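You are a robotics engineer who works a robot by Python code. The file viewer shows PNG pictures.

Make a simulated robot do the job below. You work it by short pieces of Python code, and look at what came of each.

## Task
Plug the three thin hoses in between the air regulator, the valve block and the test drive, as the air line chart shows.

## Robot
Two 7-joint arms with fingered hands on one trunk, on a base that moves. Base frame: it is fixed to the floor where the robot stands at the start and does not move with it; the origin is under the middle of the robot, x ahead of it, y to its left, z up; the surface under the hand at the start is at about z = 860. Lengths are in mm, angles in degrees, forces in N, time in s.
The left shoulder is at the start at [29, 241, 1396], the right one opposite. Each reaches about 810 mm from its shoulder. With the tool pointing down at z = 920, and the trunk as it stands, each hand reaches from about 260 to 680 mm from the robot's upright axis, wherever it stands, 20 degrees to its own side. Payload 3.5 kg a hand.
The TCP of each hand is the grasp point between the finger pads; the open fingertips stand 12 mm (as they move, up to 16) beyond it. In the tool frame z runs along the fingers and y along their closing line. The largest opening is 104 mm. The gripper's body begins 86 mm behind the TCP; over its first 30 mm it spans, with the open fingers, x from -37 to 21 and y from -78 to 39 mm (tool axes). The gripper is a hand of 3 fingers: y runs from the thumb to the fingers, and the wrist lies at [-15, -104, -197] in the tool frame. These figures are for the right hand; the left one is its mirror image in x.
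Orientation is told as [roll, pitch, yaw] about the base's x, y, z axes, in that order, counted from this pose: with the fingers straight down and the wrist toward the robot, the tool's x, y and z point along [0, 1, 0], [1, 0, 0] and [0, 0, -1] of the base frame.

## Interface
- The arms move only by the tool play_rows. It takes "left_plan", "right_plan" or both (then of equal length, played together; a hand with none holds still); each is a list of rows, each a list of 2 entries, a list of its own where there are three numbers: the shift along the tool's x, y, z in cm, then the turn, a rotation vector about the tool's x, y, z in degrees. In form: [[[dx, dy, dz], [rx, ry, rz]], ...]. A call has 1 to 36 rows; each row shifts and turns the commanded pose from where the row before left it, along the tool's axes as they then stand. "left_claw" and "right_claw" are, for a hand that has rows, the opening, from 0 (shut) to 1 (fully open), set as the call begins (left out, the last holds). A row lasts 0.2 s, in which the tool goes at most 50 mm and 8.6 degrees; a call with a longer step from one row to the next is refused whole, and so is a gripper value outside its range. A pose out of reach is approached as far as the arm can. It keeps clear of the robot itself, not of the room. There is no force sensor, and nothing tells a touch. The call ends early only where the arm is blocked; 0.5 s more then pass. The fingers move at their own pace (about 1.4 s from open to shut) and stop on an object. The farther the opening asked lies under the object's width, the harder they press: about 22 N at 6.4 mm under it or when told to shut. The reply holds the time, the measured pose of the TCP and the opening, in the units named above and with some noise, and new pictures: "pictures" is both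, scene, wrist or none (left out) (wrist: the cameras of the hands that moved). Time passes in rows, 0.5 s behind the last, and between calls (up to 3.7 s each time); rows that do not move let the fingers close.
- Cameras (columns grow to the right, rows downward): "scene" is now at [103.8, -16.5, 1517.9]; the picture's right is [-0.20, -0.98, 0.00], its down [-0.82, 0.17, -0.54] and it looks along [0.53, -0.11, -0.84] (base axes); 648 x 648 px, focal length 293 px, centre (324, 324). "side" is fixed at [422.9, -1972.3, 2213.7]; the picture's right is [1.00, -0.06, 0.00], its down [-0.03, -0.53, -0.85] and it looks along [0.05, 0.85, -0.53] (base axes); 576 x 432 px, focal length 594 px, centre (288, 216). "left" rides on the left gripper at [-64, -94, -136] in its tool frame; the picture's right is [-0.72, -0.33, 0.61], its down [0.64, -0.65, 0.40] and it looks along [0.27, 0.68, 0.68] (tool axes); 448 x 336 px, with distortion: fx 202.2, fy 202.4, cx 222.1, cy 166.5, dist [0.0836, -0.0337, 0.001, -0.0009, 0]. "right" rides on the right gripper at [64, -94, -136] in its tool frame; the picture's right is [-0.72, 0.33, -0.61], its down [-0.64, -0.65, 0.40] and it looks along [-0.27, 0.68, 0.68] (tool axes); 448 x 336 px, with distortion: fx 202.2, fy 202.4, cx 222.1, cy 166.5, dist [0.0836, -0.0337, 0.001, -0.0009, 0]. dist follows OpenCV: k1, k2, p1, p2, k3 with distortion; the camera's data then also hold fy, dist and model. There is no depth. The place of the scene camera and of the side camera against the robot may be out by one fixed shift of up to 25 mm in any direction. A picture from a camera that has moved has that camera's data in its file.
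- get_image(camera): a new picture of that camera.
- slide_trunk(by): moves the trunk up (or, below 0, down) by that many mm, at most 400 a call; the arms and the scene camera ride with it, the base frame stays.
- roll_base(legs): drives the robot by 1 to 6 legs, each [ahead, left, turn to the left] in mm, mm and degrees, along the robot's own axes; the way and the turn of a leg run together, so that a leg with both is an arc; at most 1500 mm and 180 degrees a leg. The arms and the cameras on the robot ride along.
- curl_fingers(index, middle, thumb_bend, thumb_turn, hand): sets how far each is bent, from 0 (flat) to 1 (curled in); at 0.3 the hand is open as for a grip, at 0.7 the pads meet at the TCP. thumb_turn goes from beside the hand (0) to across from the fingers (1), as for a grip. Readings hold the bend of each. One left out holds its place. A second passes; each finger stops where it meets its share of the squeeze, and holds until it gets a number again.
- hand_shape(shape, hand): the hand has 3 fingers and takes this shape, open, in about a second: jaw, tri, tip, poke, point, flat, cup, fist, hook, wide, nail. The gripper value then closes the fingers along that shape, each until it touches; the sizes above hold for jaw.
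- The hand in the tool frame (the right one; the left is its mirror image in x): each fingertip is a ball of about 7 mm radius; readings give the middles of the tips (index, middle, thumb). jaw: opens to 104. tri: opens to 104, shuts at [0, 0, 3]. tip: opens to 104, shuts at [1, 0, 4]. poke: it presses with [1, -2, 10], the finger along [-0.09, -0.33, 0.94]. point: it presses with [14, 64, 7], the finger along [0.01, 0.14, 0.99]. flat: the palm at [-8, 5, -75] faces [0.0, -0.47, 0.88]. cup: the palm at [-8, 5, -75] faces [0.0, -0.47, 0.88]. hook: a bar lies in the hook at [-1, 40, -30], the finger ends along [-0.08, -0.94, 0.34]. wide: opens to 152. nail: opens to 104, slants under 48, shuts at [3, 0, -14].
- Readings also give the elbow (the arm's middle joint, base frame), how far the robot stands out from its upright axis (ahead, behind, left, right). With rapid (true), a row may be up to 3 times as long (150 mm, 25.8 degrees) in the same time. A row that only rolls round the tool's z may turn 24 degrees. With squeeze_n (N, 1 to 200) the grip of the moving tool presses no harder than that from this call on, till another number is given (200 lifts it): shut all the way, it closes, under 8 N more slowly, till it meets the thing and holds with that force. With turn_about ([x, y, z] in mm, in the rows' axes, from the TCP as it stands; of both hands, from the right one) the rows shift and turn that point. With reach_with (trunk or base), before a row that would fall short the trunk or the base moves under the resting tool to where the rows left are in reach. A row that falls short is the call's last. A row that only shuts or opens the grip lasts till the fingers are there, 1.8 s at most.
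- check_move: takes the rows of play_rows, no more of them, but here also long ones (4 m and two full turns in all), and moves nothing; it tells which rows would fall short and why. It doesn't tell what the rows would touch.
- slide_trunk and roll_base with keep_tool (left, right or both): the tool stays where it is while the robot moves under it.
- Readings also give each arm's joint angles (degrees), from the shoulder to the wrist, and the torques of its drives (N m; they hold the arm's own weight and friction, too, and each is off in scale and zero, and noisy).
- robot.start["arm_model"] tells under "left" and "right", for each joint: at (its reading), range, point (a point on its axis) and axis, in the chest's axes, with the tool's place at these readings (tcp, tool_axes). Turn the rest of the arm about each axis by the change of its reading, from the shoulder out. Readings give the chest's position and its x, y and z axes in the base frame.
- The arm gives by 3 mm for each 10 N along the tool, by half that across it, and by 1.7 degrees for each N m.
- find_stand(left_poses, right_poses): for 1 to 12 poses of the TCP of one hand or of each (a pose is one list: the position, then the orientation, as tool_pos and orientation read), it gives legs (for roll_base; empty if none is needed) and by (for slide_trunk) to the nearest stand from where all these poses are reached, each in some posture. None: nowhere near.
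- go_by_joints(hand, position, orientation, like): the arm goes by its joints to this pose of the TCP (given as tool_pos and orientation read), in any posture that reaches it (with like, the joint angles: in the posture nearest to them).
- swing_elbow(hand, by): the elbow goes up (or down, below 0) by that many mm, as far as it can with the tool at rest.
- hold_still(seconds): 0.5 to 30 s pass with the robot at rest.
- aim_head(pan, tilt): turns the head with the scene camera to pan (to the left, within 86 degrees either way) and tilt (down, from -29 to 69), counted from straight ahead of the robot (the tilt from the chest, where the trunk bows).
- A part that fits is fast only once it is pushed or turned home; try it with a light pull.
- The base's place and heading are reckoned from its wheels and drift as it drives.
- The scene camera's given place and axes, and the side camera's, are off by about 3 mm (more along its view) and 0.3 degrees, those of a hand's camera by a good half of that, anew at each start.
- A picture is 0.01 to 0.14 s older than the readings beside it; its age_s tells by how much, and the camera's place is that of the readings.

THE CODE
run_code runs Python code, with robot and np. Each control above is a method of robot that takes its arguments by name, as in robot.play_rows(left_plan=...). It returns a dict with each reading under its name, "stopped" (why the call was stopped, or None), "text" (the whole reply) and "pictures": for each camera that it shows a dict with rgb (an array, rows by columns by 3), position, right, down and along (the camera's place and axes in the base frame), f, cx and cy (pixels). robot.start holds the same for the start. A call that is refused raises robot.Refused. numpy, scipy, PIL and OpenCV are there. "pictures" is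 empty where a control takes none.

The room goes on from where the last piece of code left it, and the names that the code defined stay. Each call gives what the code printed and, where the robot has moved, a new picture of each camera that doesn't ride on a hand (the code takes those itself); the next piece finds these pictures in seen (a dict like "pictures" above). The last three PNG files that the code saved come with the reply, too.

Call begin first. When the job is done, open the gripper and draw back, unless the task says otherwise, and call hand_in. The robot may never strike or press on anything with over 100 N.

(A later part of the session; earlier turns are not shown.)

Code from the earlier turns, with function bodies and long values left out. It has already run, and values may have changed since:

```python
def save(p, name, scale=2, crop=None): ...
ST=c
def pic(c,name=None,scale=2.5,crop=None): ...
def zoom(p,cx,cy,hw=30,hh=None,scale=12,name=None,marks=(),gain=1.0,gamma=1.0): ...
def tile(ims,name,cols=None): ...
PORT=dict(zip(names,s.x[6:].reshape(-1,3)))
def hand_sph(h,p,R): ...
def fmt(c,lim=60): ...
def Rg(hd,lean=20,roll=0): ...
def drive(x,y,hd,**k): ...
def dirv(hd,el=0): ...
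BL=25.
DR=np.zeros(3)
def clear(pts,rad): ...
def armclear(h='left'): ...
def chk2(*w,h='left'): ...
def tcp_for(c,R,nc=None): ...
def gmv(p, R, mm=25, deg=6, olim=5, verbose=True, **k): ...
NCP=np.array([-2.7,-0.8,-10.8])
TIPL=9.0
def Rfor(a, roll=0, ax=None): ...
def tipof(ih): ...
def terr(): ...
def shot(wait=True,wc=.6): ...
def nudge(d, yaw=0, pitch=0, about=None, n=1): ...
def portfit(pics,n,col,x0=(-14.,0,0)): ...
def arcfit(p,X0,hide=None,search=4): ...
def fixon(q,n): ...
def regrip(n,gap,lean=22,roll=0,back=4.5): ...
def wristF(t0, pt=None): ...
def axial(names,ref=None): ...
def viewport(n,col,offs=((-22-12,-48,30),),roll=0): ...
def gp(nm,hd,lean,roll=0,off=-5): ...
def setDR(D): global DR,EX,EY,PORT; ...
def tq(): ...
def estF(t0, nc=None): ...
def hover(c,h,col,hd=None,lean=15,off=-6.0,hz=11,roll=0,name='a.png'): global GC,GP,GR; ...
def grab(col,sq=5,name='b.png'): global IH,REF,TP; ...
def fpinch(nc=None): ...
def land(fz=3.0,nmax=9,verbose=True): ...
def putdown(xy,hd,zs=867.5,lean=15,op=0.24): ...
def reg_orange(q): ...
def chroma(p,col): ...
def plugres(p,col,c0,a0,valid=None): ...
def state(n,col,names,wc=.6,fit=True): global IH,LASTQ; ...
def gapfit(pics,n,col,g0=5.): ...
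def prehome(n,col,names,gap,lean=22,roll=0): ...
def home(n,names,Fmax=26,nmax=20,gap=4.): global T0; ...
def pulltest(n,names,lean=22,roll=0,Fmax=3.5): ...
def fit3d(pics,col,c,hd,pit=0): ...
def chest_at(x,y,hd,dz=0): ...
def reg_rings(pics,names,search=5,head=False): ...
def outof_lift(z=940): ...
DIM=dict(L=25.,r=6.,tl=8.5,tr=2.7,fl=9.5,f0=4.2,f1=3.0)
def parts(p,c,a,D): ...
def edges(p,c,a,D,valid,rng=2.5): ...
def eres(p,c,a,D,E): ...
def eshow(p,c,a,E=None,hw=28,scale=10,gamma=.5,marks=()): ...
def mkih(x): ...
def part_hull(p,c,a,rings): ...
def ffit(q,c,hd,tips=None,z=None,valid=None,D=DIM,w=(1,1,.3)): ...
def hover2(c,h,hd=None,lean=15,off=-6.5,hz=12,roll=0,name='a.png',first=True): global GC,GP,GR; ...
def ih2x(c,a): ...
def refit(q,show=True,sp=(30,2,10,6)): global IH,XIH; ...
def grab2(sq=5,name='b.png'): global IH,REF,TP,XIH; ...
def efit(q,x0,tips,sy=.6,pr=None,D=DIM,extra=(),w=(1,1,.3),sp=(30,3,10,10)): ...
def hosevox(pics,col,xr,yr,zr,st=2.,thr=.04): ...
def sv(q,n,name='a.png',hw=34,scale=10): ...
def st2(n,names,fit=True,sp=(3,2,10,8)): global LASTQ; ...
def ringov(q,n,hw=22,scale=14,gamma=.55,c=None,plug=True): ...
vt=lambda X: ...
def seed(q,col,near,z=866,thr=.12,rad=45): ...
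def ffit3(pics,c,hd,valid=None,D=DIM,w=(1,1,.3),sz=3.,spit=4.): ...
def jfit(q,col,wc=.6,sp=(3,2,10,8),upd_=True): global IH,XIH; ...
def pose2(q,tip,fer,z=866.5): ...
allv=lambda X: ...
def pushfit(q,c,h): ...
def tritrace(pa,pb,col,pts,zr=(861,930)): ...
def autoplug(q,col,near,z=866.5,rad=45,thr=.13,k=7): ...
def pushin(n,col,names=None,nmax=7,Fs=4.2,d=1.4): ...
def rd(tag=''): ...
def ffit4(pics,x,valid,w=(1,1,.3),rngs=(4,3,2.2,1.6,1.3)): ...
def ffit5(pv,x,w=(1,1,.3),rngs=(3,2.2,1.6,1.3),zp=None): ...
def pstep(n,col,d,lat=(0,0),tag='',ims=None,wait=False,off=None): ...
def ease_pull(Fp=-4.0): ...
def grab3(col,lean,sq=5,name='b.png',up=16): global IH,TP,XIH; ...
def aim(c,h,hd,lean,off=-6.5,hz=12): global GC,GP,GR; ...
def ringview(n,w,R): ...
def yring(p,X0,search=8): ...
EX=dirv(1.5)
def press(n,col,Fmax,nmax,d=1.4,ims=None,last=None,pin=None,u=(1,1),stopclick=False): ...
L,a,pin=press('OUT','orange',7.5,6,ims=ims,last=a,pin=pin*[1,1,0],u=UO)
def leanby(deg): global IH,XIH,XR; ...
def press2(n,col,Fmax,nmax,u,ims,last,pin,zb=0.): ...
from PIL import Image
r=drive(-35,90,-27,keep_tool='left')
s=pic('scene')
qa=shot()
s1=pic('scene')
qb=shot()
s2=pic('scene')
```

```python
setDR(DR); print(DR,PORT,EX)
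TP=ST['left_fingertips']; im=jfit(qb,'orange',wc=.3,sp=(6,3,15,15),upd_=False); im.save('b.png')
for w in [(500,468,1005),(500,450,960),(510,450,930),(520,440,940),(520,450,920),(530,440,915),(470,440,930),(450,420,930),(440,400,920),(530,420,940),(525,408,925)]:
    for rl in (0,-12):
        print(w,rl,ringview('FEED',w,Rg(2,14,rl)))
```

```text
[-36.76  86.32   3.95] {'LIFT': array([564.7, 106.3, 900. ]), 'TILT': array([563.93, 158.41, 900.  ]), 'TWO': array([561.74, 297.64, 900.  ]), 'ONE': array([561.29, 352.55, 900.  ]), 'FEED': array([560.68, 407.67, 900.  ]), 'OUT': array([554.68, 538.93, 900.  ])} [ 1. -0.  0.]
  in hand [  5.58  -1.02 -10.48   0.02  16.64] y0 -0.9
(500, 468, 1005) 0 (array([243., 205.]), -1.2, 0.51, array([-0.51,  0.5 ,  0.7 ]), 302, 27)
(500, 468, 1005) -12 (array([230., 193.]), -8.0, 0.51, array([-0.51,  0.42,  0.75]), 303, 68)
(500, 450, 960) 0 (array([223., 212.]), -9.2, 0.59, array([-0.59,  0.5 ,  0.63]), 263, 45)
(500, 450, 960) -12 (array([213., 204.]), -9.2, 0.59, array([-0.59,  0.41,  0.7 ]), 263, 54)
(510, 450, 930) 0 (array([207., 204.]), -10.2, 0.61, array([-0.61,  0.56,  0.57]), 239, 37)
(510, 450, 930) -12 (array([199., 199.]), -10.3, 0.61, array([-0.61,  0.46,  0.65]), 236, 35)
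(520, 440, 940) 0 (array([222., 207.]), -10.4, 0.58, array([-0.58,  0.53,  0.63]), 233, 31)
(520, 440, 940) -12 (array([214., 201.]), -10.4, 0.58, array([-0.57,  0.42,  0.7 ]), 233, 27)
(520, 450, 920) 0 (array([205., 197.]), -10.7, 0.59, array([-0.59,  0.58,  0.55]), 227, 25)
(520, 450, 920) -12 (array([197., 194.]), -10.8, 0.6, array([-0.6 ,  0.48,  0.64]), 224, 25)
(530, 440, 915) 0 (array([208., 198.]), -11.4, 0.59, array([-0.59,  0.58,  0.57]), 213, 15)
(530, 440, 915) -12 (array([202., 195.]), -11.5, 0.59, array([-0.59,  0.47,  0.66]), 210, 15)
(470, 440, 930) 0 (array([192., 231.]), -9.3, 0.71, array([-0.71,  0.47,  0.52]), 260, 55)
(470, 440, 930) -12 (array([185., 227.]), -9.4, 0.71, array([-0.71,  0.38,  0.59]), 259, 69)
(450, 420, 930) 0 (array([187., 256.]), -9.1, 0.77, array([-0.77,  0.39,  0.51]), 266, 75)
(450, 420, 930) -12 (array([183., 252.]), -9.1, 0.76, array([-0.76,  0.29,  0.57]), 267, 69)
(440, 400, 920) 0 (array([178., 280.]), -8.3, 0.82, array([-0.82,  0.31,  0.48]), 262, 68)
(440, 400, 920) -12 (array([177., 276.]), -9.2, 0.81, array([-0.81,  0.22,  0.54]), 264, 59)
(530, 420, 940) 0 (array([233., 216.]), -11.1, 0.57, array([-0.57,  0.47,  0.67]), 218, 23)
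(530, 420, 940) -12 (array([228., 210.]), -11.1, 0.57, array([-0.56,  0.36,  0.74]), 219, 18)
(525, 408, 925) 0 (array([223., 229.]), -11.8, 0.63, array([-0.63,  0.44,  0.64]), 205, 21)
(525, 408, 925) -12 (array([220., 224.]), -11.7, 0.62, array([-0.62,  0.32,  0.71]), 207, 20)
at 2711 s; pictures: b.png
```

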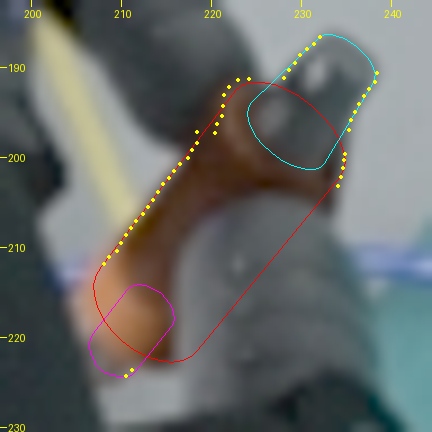

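```python
import itertools
res=[]
for x,y,z,hd,rl in itertools.product((480,500,520,535),(390,410,430,450,470),(920,940,960,980,1000),(2,15),(0,-12,10)):
    r=ringview('FEED',(x,y,z),Rg(hd,14,rl))
    if r and r[1]>1 and r[5]>14: res.append((r[4],(x,y,z,hd,rl),r))
res.sort(key=lambda a:a[0])
for r in res[:30]: print(r[1],r[2])
```

```text
(535, 390, 980, 2, 10) (array([279., 255.]), 10.2, 0.53, array([-0.53,  0.4 ,  0.75]), 225, 46)
(535, 390, 980, 15, 10) (array([274., 251.]), 6.6, 0.62, array([-0.62,  0.29,  0.73]), 230, 41)
(535, 430, 960, 15, 10) (array([254., 209.]), 1.8, 0.62, array([-0.62,  0.46,  0.64]), 231, 31)
(535, 390, 980, 2, 0) (array([274., 242.]), 6.8, 0.51, array([-0.51,  0.31,  0.8 ]), 233, 41)
(535, 430, 960, 15, 0) (array([247., 201.]), 1.5, 0.59, array([-0.59,  0.38,  0.71]), 233, 25)
(520, 390, 980, 2, 10) (array([269., 263.]), 1.1, 0.58, array([-0.58,  0.38,  0.72]), 234, 56)
(535, 410, 980, 2, 10) (array([271., 236.]), 5.6, 0.52, array([-0.51,  0.47,  0.72]), 234, 46)
(535, 390, 980, 15, 0) (array([269., 238.]), 3.0, 0.58, array([-0.58,  0.21,  0.79]), 236, 35)
(535, 410, 980, 15, 10) (array([270., 231.]), 6.8, 0.6, array([-0.6 ,  0.36,  0.71]), 236, 41)
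(535, 390, 980, 2, -12) (array([267., 228.]), 5.9, 0.5, array([-0.49,  0.2 ,  0.85]), 240, 35)
(535, 390, 1000, 2, 10) (array([293., 258.]), 24.3, 0.5, array([-0.5 ,  0.37,  0.78]), 240, 62)
(535, 410, 980, 2, 0) (array([265., 225.]), 4.9, 0.5, array([-0.5 ,  0.39,  0.78]), 240, 41)
(535, 450, 960, 15, 10) (array([251., 194.]), 10.0, 0.59, array([-0.59,  0.52,  0.62]), 240, 25)
(535, 410, 980, 15, 0) (array([264., 220.]), 6.4, 0.57, array([-0.57,  0.29,  0.77]), 241, 35)
(535, 450, 960, 15, 0) (array([243., 186.]), 2.8, 0.57, array([-0.57,  0.45,  0.69]), 242, 30)
(535, 390, 980, 15, -12) (array([262., 225.]), 2.9, 0.54, array([-0.54,  0.11,  0.83]), 243, 28)
(535, 430, 980, 2, 10) (array([265., 220.]), 6.5, 0.49, array([-0.49,  0.53,  0.69]), 244, 34)
(535, 430, 980, 15, 10) (array([267., 214.]), 12.0, 0.58, array([-0.58,  0.43,  0.69]), 244, 45)
(535, 390, 1000, 15, 10) (array([288., 254.]), 19.7, 0.58, array([-0.58,  0.27,  0.77]), 245, 59)
(535, 410, 980, 2, -12) (array([257., 213.]), 4.8, 0.49, array([-0.48,  0.28,  0.83]), 245, 35)
(535, 410, 980, 15, -12) (array([255., 208.]), 5.2, 0.53, array([-0.53,  0.19,  0.82]), 246, 28)
(520, 390, 1000, 2, 10) (array([282., 265.]), 16.3, 0.55, array([-0.54,  0.36,  0.76]), 248, 71)
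(535, 430, 980, 2, 0) (array([258., 210.]), 6.2, 0.48, array([-0.48,  0.45,  0.75]), 248, 43)
(535, 430, 980, 15, 0) (array([259., 203.]), 9.9, 0.56, array([-0.56,  0.36,  0.75]), 248, 38)
(535, 390, 1000, 2, 0) (array([286., 243.]), 18.0, 0.48, array([-0.48,  0.29,  0.83]), 249, 57)
(535, 410, 1000, 2, 10) (array([284., 240.]), 17.0, 0.48, array([-0.48,  0.44,  0.76]), 249, 54)
(535, 410, 1000, 15, 10) (array([283., 235.]), 17.6, 0.57, array([-0.57,  0.34,  0.75]), 251, 59)
(535, 430, 980, 2, -12) (array([248., 199.]), 4.6, 0.47, array([-0.47,  0.35,  0.81]), 251, 36)
(535, 430, 980, 15, -12) (array([249., 192.]), 8.5, 0.52, array([-0.52,  0.26,  0.81]), 251, 30)
(535, 470, 960, 15, 0) (array([239., 171.]), 4.6, 0.55, array([-0.55,  0.51,  0.66]), 251, 30)
at 2711 s; pictures: none, as the robot has not moved
```

```python
def gp(w,R,**k): gmv(tcp_for(w,R,NCP),R,**k)
gp((455,445,965),Rg(4,14,0),mm=10,verbose=False)
V=[];S=[]
for w,hd,rl in [((520,465,990),10,0),((535,452,965),15,8),((535,425,985),8,4)]:
    gp(w,Rg(hd,14,rl),mm=10); V.append(shot()); S.append(pic('scene')); print(ST['left_gripper_width'])
tile([Image.fromarray(x['rgb']).resize((672,504),Image.LANCZOS) for x in V],'a.png')
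tile([Image.fromarray(x['rgb']).crop((190,190,340,350)).resize((600,640),Image.LANCZOS) for x in S],'b.png')
tile([ringov(x,'FEED',hw=20,scale=14,plug=False) for x in V],'c.png')
```

```text
at [525.5, 464.9, 980.6] [14.0, -0.1, -79.8] q [-4.1, 45.4, 42.0, 79.2, 76.1, -90.6, -90.6] elb [207.2, 494.1, 1129.7] arm {'lwall': 42} hand path {'lwall': 35} t 2716.7
8.3
at [541.0, 451.5, 955.2] [14.0, -7.7, -75.0] q [-0.5, 41.7, 41.9, 72.4, 77.8, -86.1, -93.0] elb [208.9, 472.7, 1115.9] arm {'lwall': 36} hand path {'lwall': 29} t 2718.5
8.3
at [540.5, 424.9, 974.9] [14.3, -4.0, -81.7] q [0.6, 43.3, 37.3, 78.6, 76.9, -89.1, -90.2] elb [220.2, 477.3, 1122.2] arm {} hand path {'lwall': 37} t 2720.3
8.3
at 2721 s; pictures: scene, side, b.png, c.png
```

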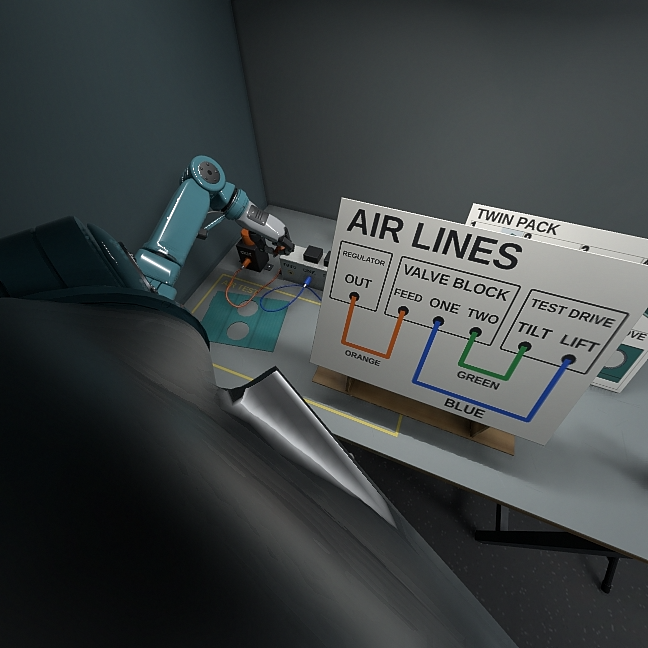

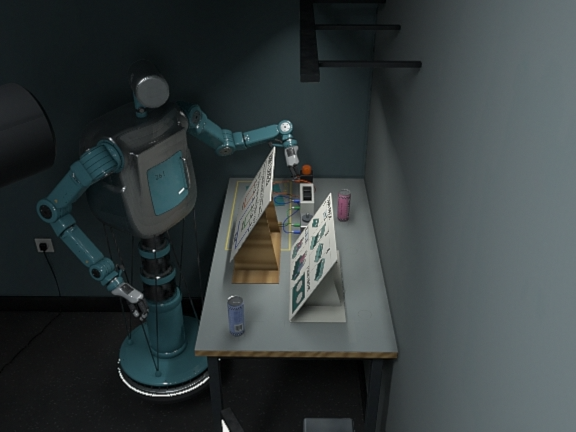

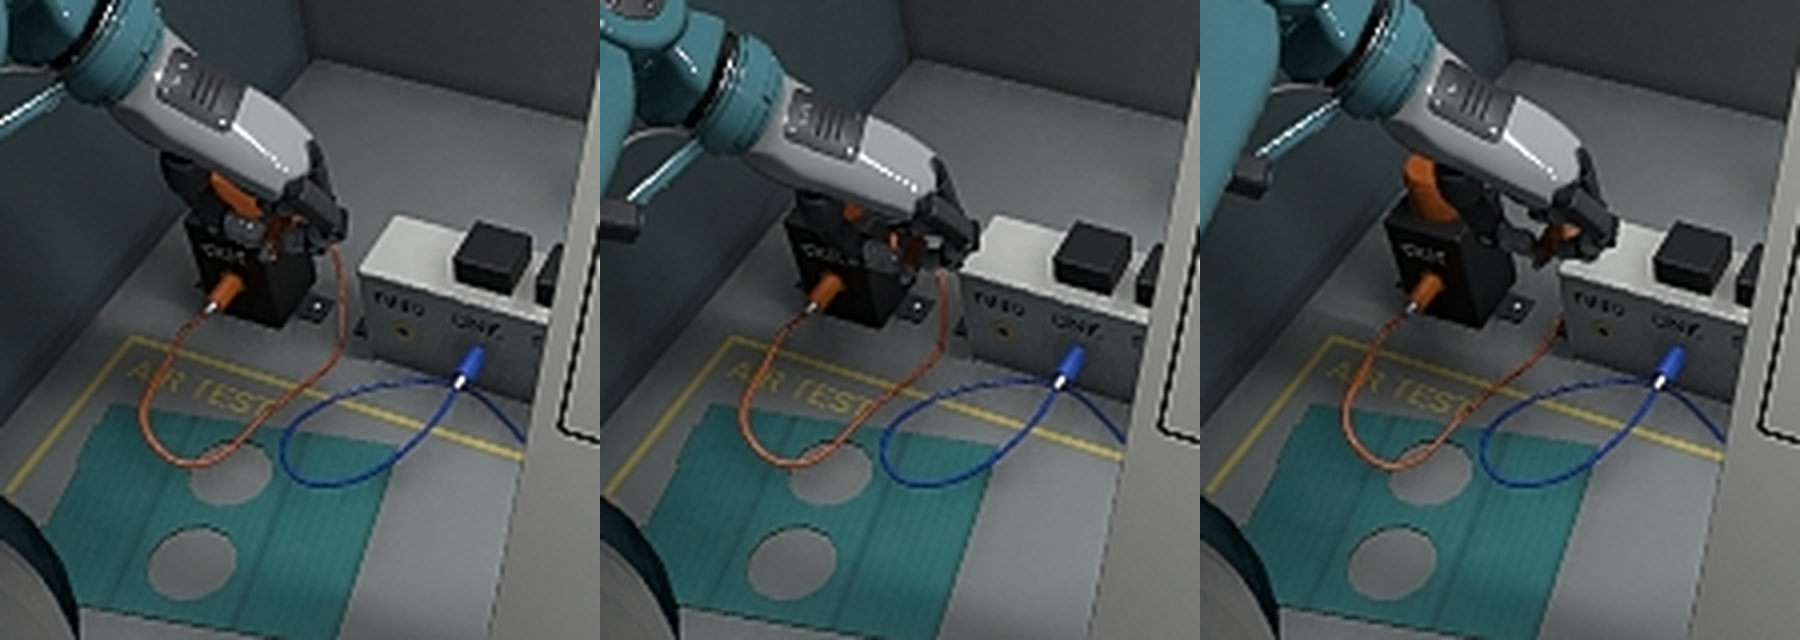

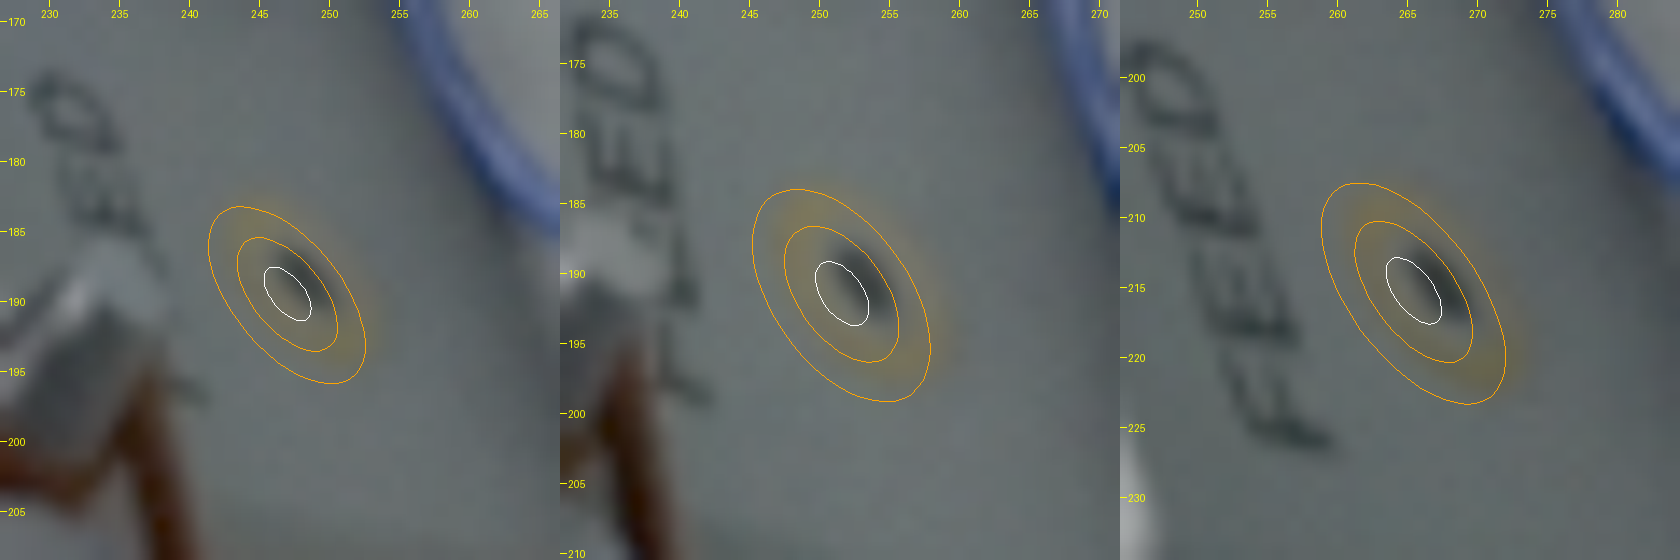

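```python
O=reg_rings(V,['FEED'],search=5); print(DR,PORT['FEED'])
for x in V: print(yring(x,PORT['FEED'],4))
tile([ringov(x,'FEED',hw=16,scale=12,plug=False) for x in V],'c.png')
tile([Image.fromarray(x['rgb']).resize((672,504),Image.LANCZOS) for x in V[1:]],'a.png')
```

```text
[(0, 'FEED', array([ 1.2, -1.1]), 0.53), (1, 'FEED', array([ 1.6, -0.9]), 0.67), (2, 'FEED', array([ 1.9, -0.4]), 0.69)]
shift [-2.66  0.44  0.  ] res [ 0.21  0.29 -0.01  0.14 -0.14 -0.4   0.  ]
[-39.42  86.77   3.95] [558.02 408.12 900.  ]
(array([-0.3, -0.2]), np.float64(0.7696293909248393))
(array([-0. , -0.1]), np.float64(0.8140565577654361))
(array([0.1, 0.6]), np.float64(0.8180745449382032))
at 2721 s; pictures: c.png, a.png
```

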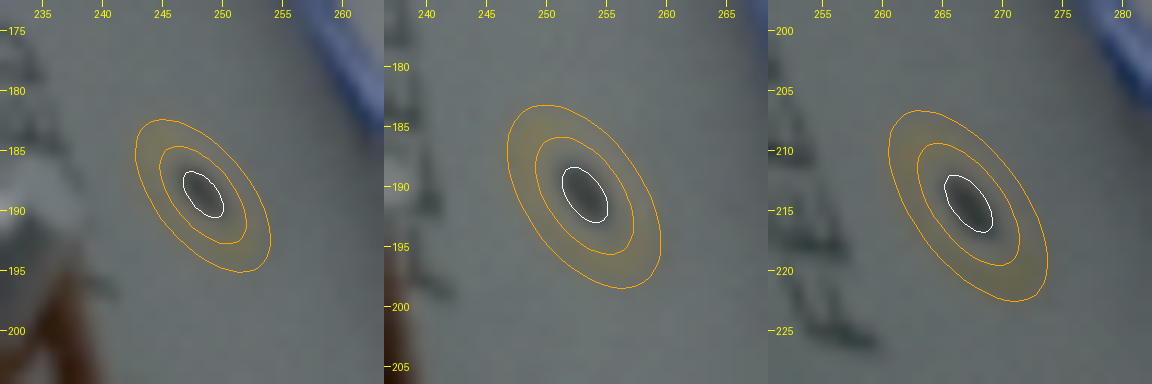

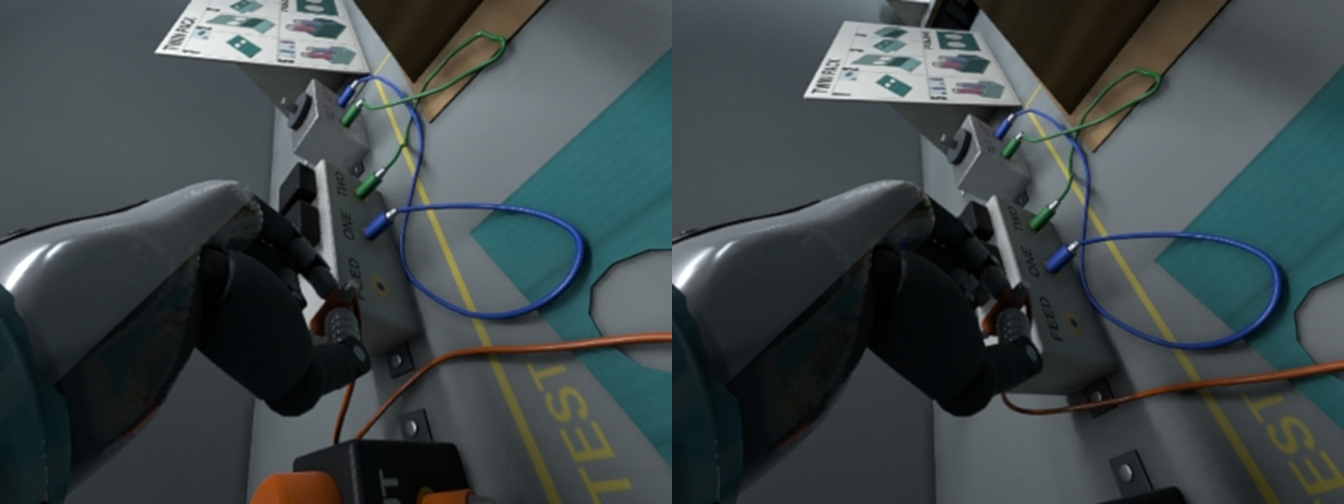

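```python
gp((522,465,965),Rg(8,14,0),mm=10,verbose=False)
gp((515,470,925),Rg(4,14,-4),mm=8)
qa=shot(); s1=pic('scene')
gp((512,465,900),Rg(2,14,-6),mm=6)
qb=shot(); s2=pic('scene'); print(ST['left_gripper_width'])
tile([Image.fromarray(x['rgb']).resize((672,504),Image.LANCZOS) for x in (qa,qb)],'a.png')
tile([Image.fromarray(x['rgb']).crop((190,190,340,350)).resize((600,640),Image.LANCZOS) for x in (s1,s2)],'b.png')
```

```text
at [519.7, 469.8, 914.5] [14.0, 4.2, -86.1] q [-2.6, 44.3, 34.9, 70.5, 73.2, -86.0, -102.8] elb [208.6, 483.8, 1119.7] arm {'lwall': 48} hand path {'valve': 26, 'lwall': 35} t 2724.0
at [516.5, 465.4, 890.0] [14.0, 6.0, -87.8] q [-1.9, 43.2, 32.0, 68.4, 71.4, -83.7, -105.7] elb [211.2, 479.3, 1115.8] arm {} hand path {'valve': 27, 'reg': 40} t 2725.8
8.3
at 2726 s; pictures: scene, side, a.png, b.png
```

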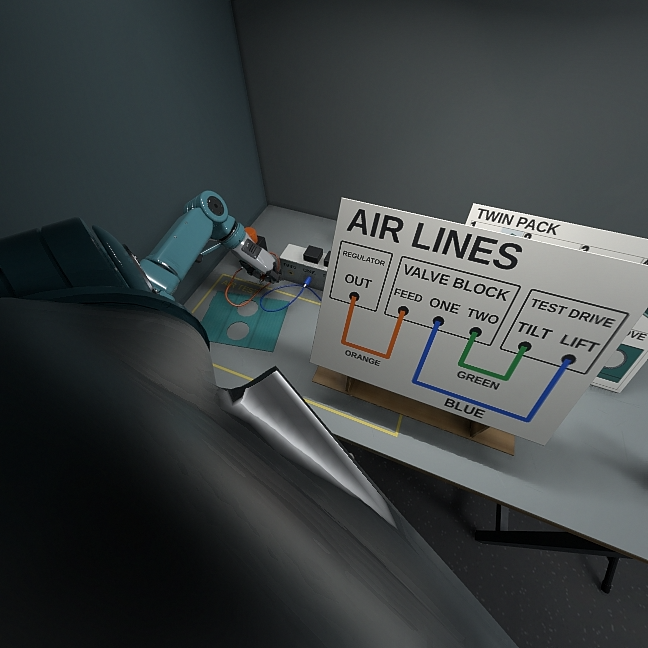

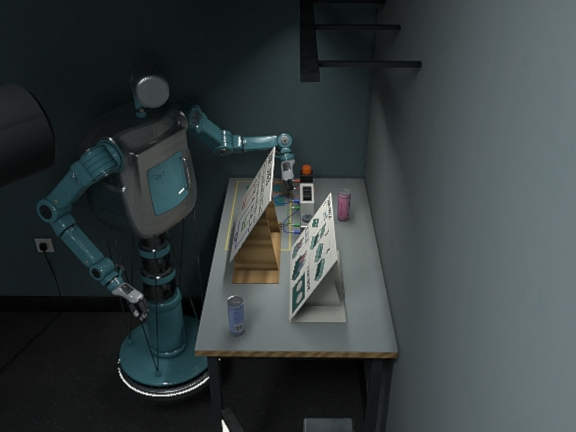

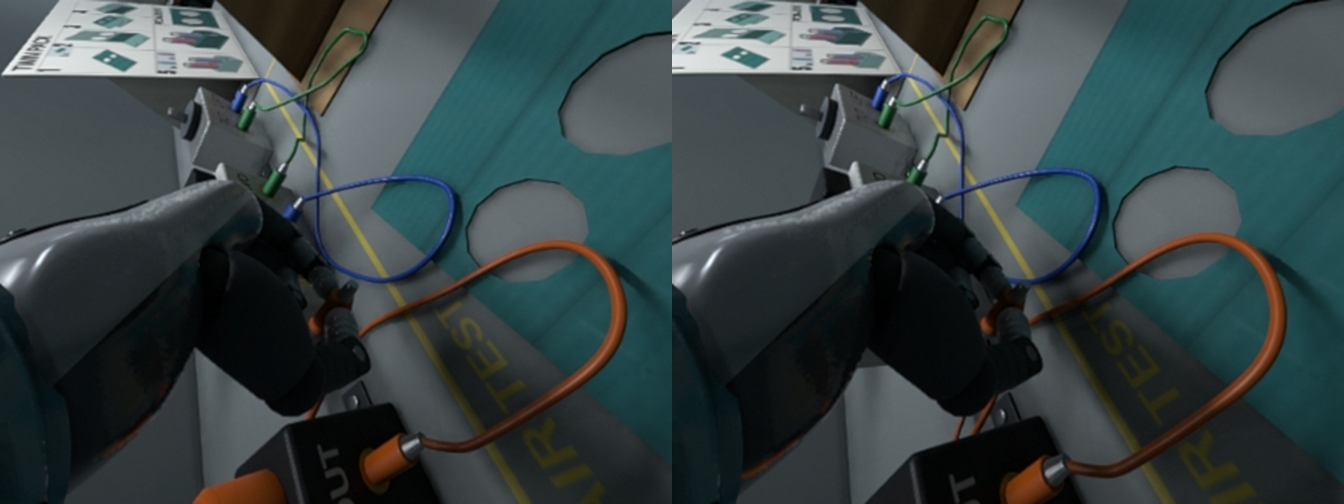

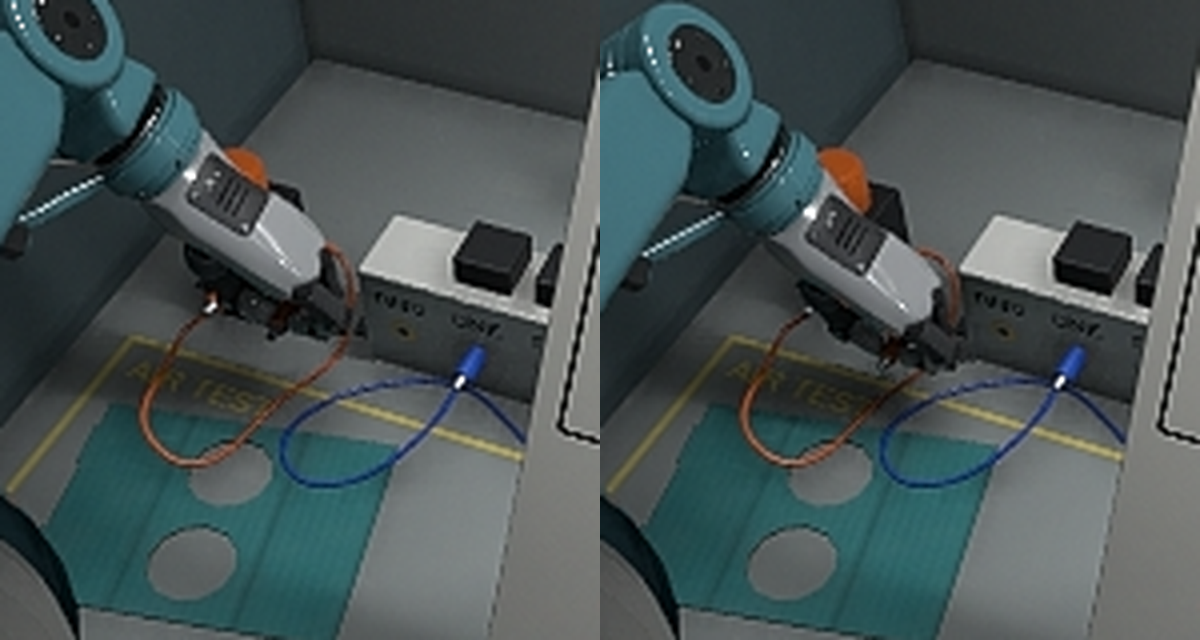

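```python
gp((512,410,901),Rg(0,14,-10),mm=7)
q=shot(); s1=pic('scene'); TP=ST['left_fingertips']; print(ST['left_gripper_width'],TP)
XR=None
im=jfit(q,'orange',wc=.3,sp=(6,3,15,15))
tile([Image.fromarray(q['rgb']).resize((896,672),Image.LANCZOS),Image.fromarray(s1['rgb']).crop((190,190,340,350)).resize((630,672),Image.LANCZOS)],'a.png')
tile([im,zoom(q,218,215,30,scale=10,gamma=.45)],'b.png')
```

```text
at [515.7, 409.7, 892.0] [14.1, 9.7, -90.0] q [-1.4, 39.0, 27.0, 80.5, 64.3, -83.3, -96.2] elb [202.1, 464.5, 1101.7] arm {} hand path {'valve': 30} t 2728.3
8.3 [[-2.7, 10.2, -13.8], [9.3, -2.6, -53.1], [-2.8, -13.7, -14.9]]
  in hand [  4.49  -1.08 -10.34  -8.66   5.62] y0 -0.9
at 2729 s; pictures: scene, side, a.png, b.png
```

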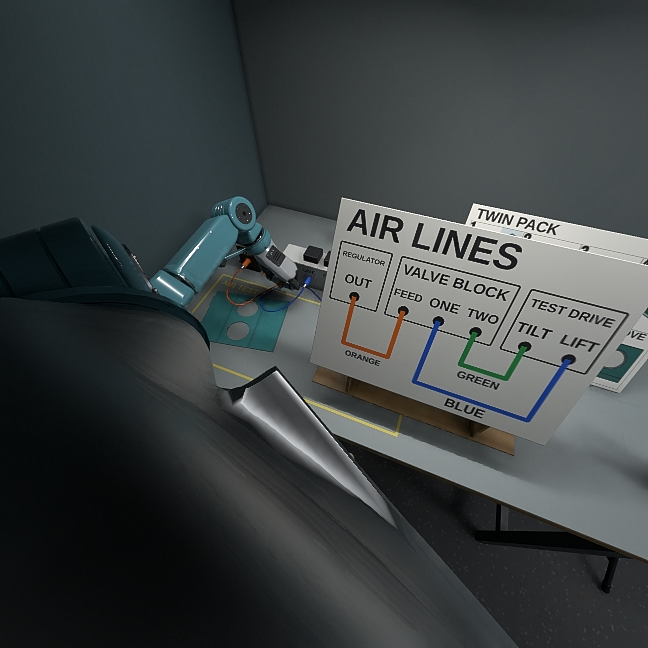

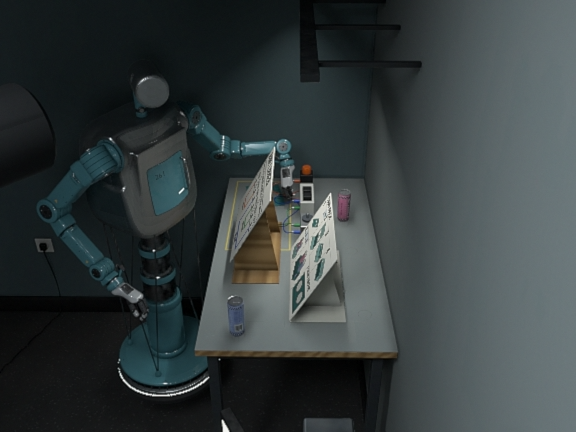

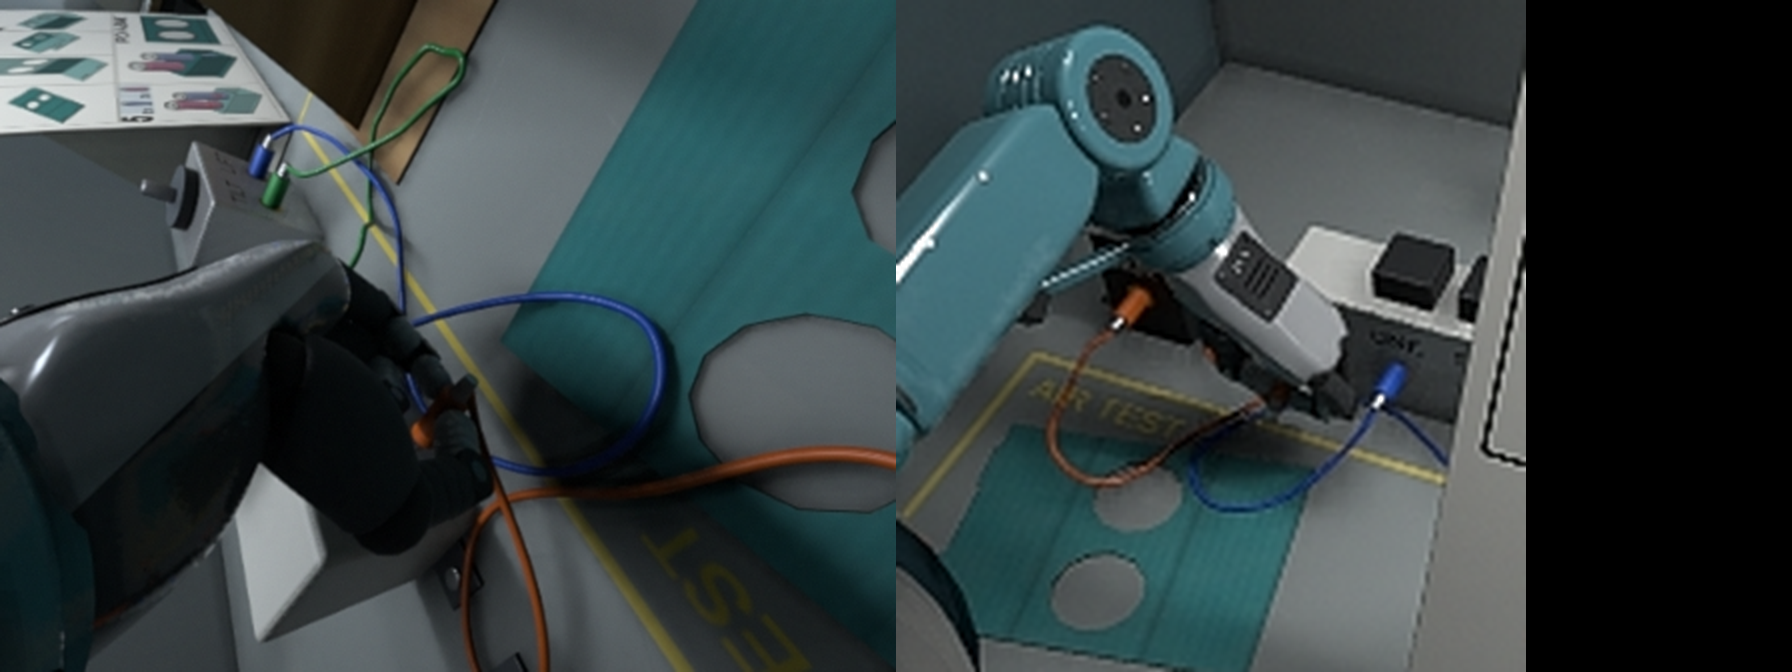

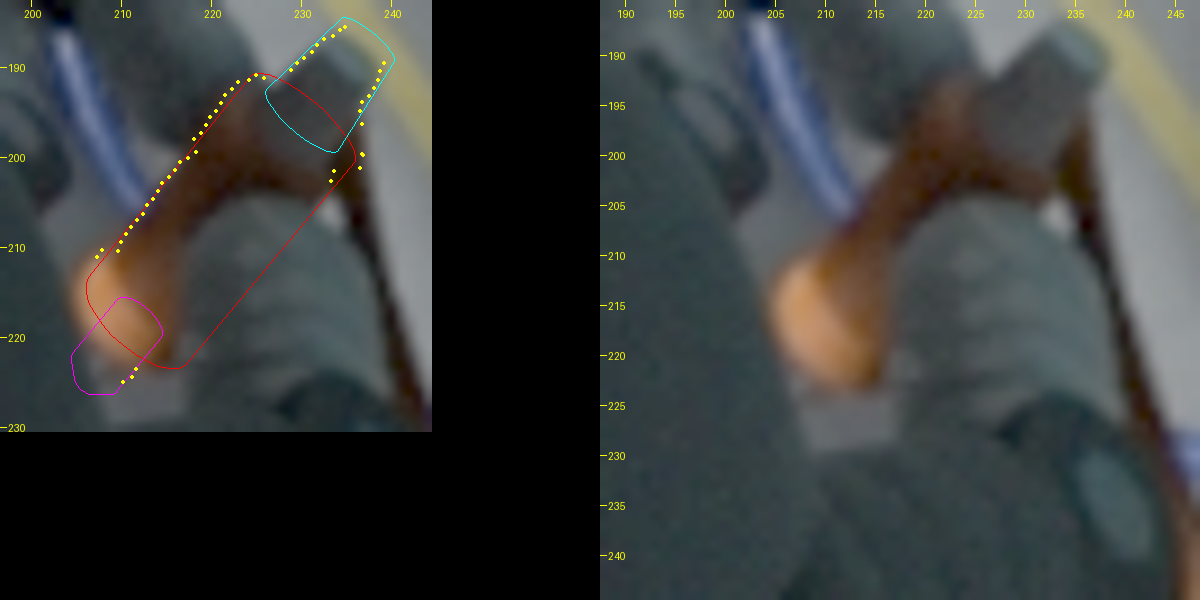

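```python
print(DIM,BL,TIPL,NCP)
ims=[]
for x in V+[qa,qb,q]:
    XIH=np.array([5.3,-1.1,-11.2,-3.7,11.9]); IH=(*mkih(XIH),XIH); TP=x['tips']
    ims.append(jfit(x,'orange',wc=.3,sp=(6,3,15,15),upd_=False))
tile(ims,'a.png',3)
```

```text
{'L': 25.0, 'r': 6.0, 'tl': 8.5, 'tr': 2.7, 'fl': 9.5, 'f0': 4.2, 'f1': 3.0} 25.0 9.0 [ -2.7  -0.8 -10.8]
  in hand [  6.16  -1.06 -10.9    3.5   21.82] y0 -0.9
  in hand [  6.67  -1.04 -10.47   4.31  20.83] y0 -0.9
  in hand [  5.84  -0.99 -10.46   1.26  17.73] y0 -0.9
  in hand [  5.74  -1.11 -10.67  -4.46  12.48] y0 -0.9
  in hand [  5.59  -1.02 -10.5   -4.17  11.89] y0 -0.9
  in hand [  4.28  -1.08 -10.32  -8.23   5.77] y0 -0.9
at 2729 s; pictures: a.png
```

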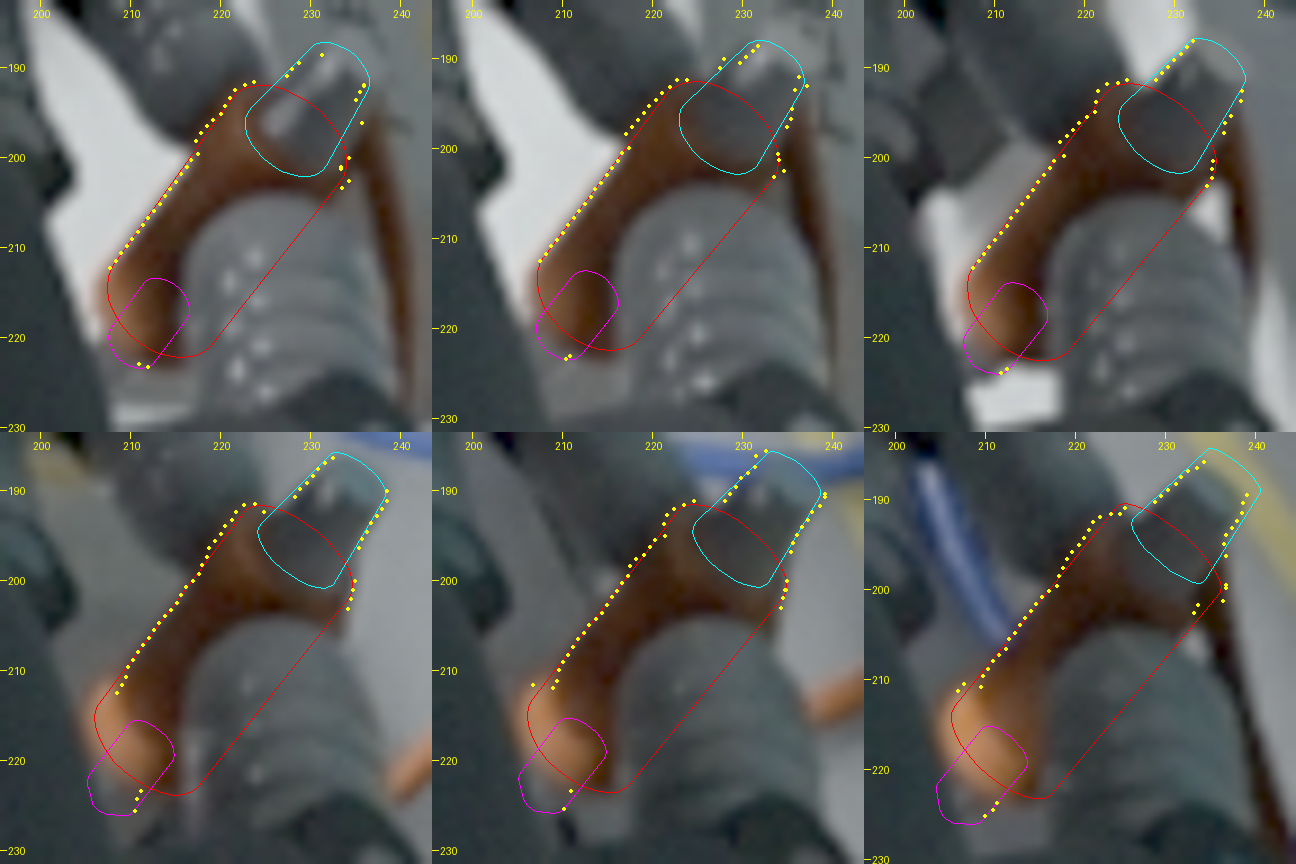

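```python
XIH=np.array([5.8,-1.03,-10.6,-1.5,15.]); IH=(*mkih(XIH),XIH); XR=XIH.copy()
EX=dirv(0.5); EY=dirv(90.5); N_='FEED'; OFF=np.array([0,0.4,0.8])
R=Rfor(IH[1],-10); p=tcp_for(PORT[N_]+OFF-8*EX,R,tipof(IH))
print(p,fmt(clear(*hand_sph('left',p,R)),60), fmt(clear(*hand_sph('left',p+17*EX,R)),60))
gmv(p,R,mm=4)
T0=tq()
L=[st2(1,None,fit=False) for i in range(3)]
print(np.mean([l[0] for l in L],0),np.mean([l[1] for l in L],0))
q=L[-1][2]; TP=q['tips']; im=jfit(q,'orange',wc=.3,upd_=False)
tile([ringov(q,N_,hw=24,scale=12,gamma=.45),im],'a.png'); save(q,'b.png',2)
```

```text
[528.05 408.76 891.2 ] {'valve': 22, 'table': 42} {'valve': 5, 'table': 42}
at [527.8, 409.2, 889.2] [14.8, 10.2, -90.8] q [0.9, 39.6, 25.3, 77.9, 64.0, -82.6, -98.0] elb [212.2, 460.4, 1102.0] arm {} hand path {'valve': 22} t 2729.8
Traceback (most recent call last):
  File "code495", line 7, in <module>
    L=[st2(1,None,fit=False) for i in range(3)]
       ~~~^^^^^^^^^^^^^^^^^^
  File "code373", line 4, in st2
    P_,R_=q['tool']; e=P_+R_@tipof(IH)-PORT[n]; a=R_@IH[1]; e=np.array([e@EX,e@EY,e[2]]); yp=np.degrees([a@EY,a[2]]); LASTQ=q
                                       ~~~~^^^
KeyError: 1
at 2730 s; pictures: scene, side
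```

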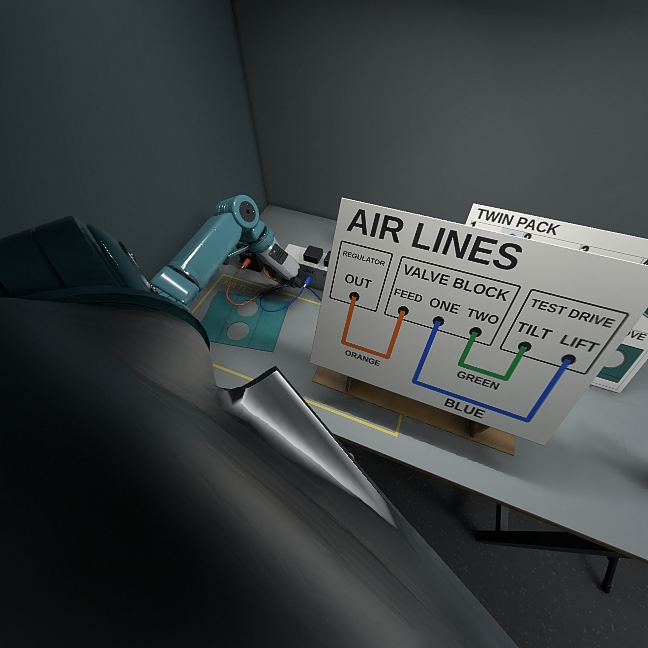

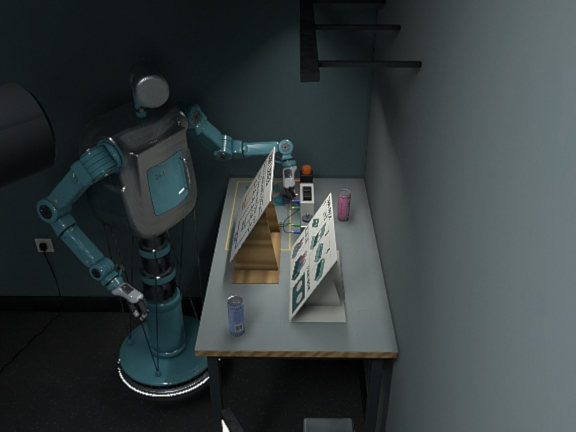

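```python
L=[st2(N_,None,fit=False) for i in range(4)]
print(np.mean([l[0] for l in L],0),np.mean([l[1] for l in L],0))
q=L[-1][2]; TP=q['tips']; im=jfit(q,'orange',wc=.3,upd_=False)
tile([ringov(q,N_,hw=24,scale=12,gamma=.45),im],'a.png'); save(q,'b.png',2)
```

```text
tip [-8.81  0.55 -0.5 ] yaw/pitch [0.11 0.02] cmd-P [ 0.81 -0.13  1.31] fix None w 8.3 F -0.4 thumb [-2.8, -13.7, -14.9]
tip [-8.81  0.55 -0.5 ] yaw/pitch [0.11 0.02] cmd-P [ 0.81 -0.12  1.3 ] fix None w 8.3 F -0.4 thumb [-2.8, -13.7, -14.9]
tip [-8.81  0.55 -0.46] yaw/pitch [0.11 0.02] cmd-P [ 0.81 -0.13  1.27] fix None w 8.3 F -0.4 thumb [-2.8, -13.7, -14.9]
tip [-8.77  0.55 -0.46] yaw/pitch [0.11 0.02] cmd-P [ 0.77 -0.13  1.27] fix None w 8.3 F -0.4 thumb [-2.8, -13.7, -14.9]
[-8.8   0.55 -0.48] [0.11 0.02]
  in hand [  6.88  -1.01 -10.49  -1.01  14.69] y0 -0.9
at 2732 s; pictures: scene, side, a.png, b.png
```

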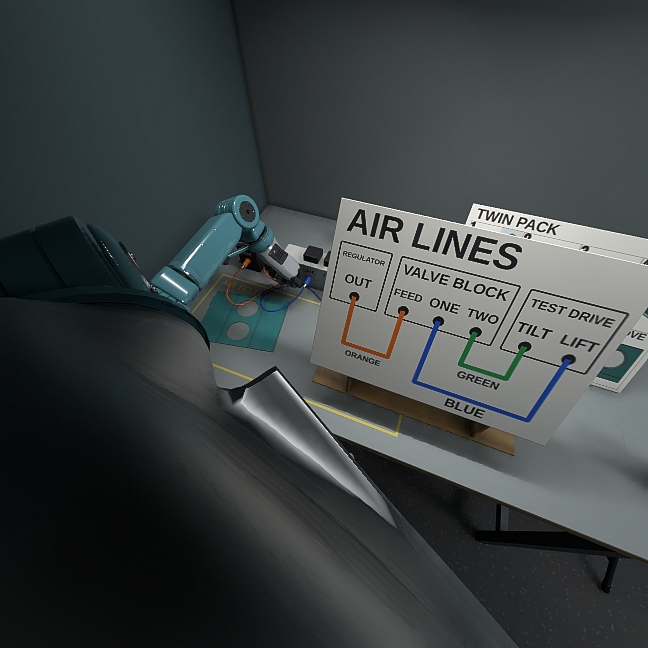

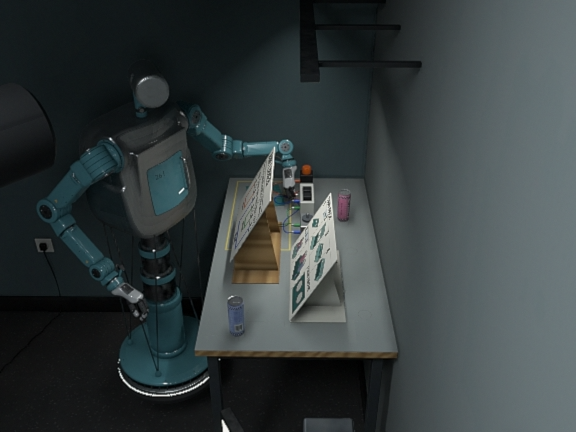

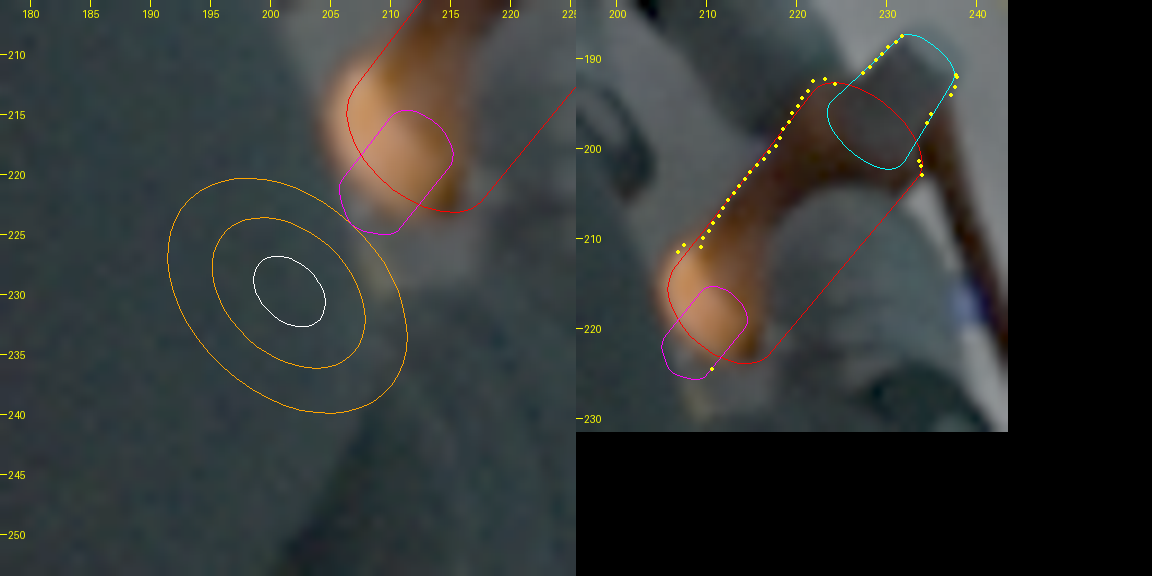

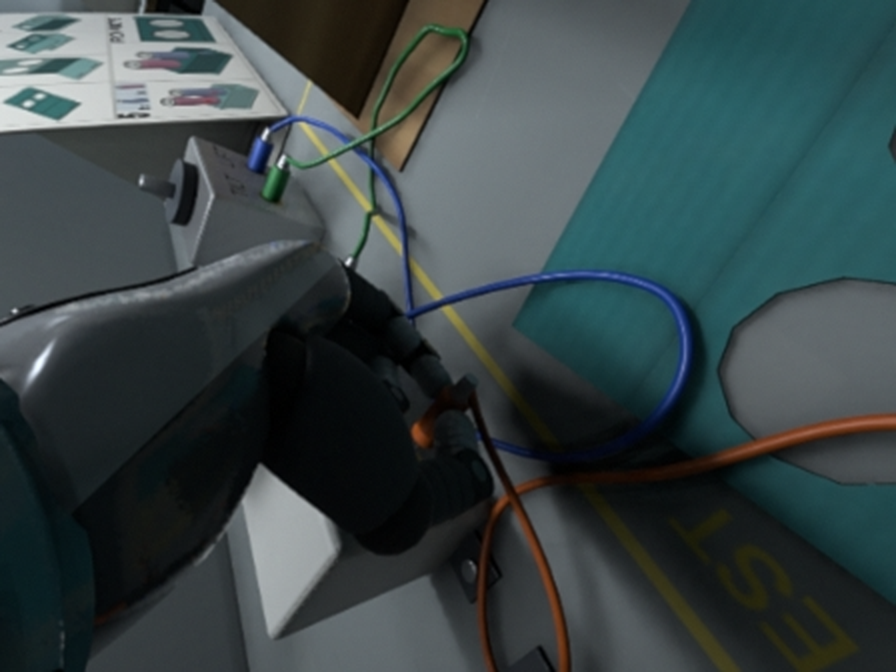

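```python
XIH=np.array([6.5,-1.02,-10.55,-1.2,14.8]); IH=(*mkih(XIH),XIH); XR=XIH.copy()
nudge([3,-0.15,1.2]); e,yp,q=st2(N_,None,fit=False)
nudge([1.5,np.clip(OFF[1]-e[1],-.6,.6),np.clip(OFF[2]-e[2],-.6,.6)]); e,yp,q=st2(N_,None,fit=False)
T0=tq(); ims=[]
for i in range(5):
    F,F3,e,pin,a=pstep(N_,'orange',1.4,ims=ims)
    if F>2.3: break
tile(ims,'a.png',3)
```

```text
tip [-4.34 -0.56  1.48] yaw/pitch [-0.13  0.17] cmd-P [0.04 0.72 0.55] fix None w 8.3 F -0.4 thumb [-2.8, -13.7, -14.9]
tip [-3.67  0.93  1.49] yaw/pitch [-0.17  0.09] cmd-P [ 0.89 -0.19 -0.1 ] fix None w 8.3 F -0.4 thumb [-2.8, -13.7, -14.9]
 F 0.1 [ 0.2  0.2 -0.5] tip [-2.9 -1.1  0.6] pinch [-30.8  -0.5   0.3] dir [-1.2  0.6] ih [  6.4  -1.  -10.5  -0.2  14.2] w 8.3
 F 0.0 [ 0.1  0.2 -0.1] tip [-0.3 -0.   0.7] pinch [-28.4   0.6   0.4] dir [-1.3  0.6] ih [  6.6  -1.  -10.5  -0.2  14.2] w 8.3
 F 0.4 [0.5 0.2 0. ] tip [ 0.7 -0.2  0.1] pinch [-27.4   0.3  -0.2] dir [-1.1  0.6] ih [  6.6  -1.  -10.3  -0.4  14.3] w 8.3
 F 2.3 [2.3 0.5 0.1] tip [1.4 0.2 0.2] pinch [-26.6   0.7  -0.1] dir [-1.   0.5] ih [  6.4  -1.  -10.2  -0.5  14.4] w 8.3
 F 2.6 [2.7 0.7 0.1] tip [ 1.8 -1.  -0.3] pinch [-26.2  -1.   -0.4] dir [-0.   0.1] ih [ 6.5 -0.4 -9.8 -1.5 15. ] w 7.9
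at 2737 s; pictures: scene, side, a.png
```

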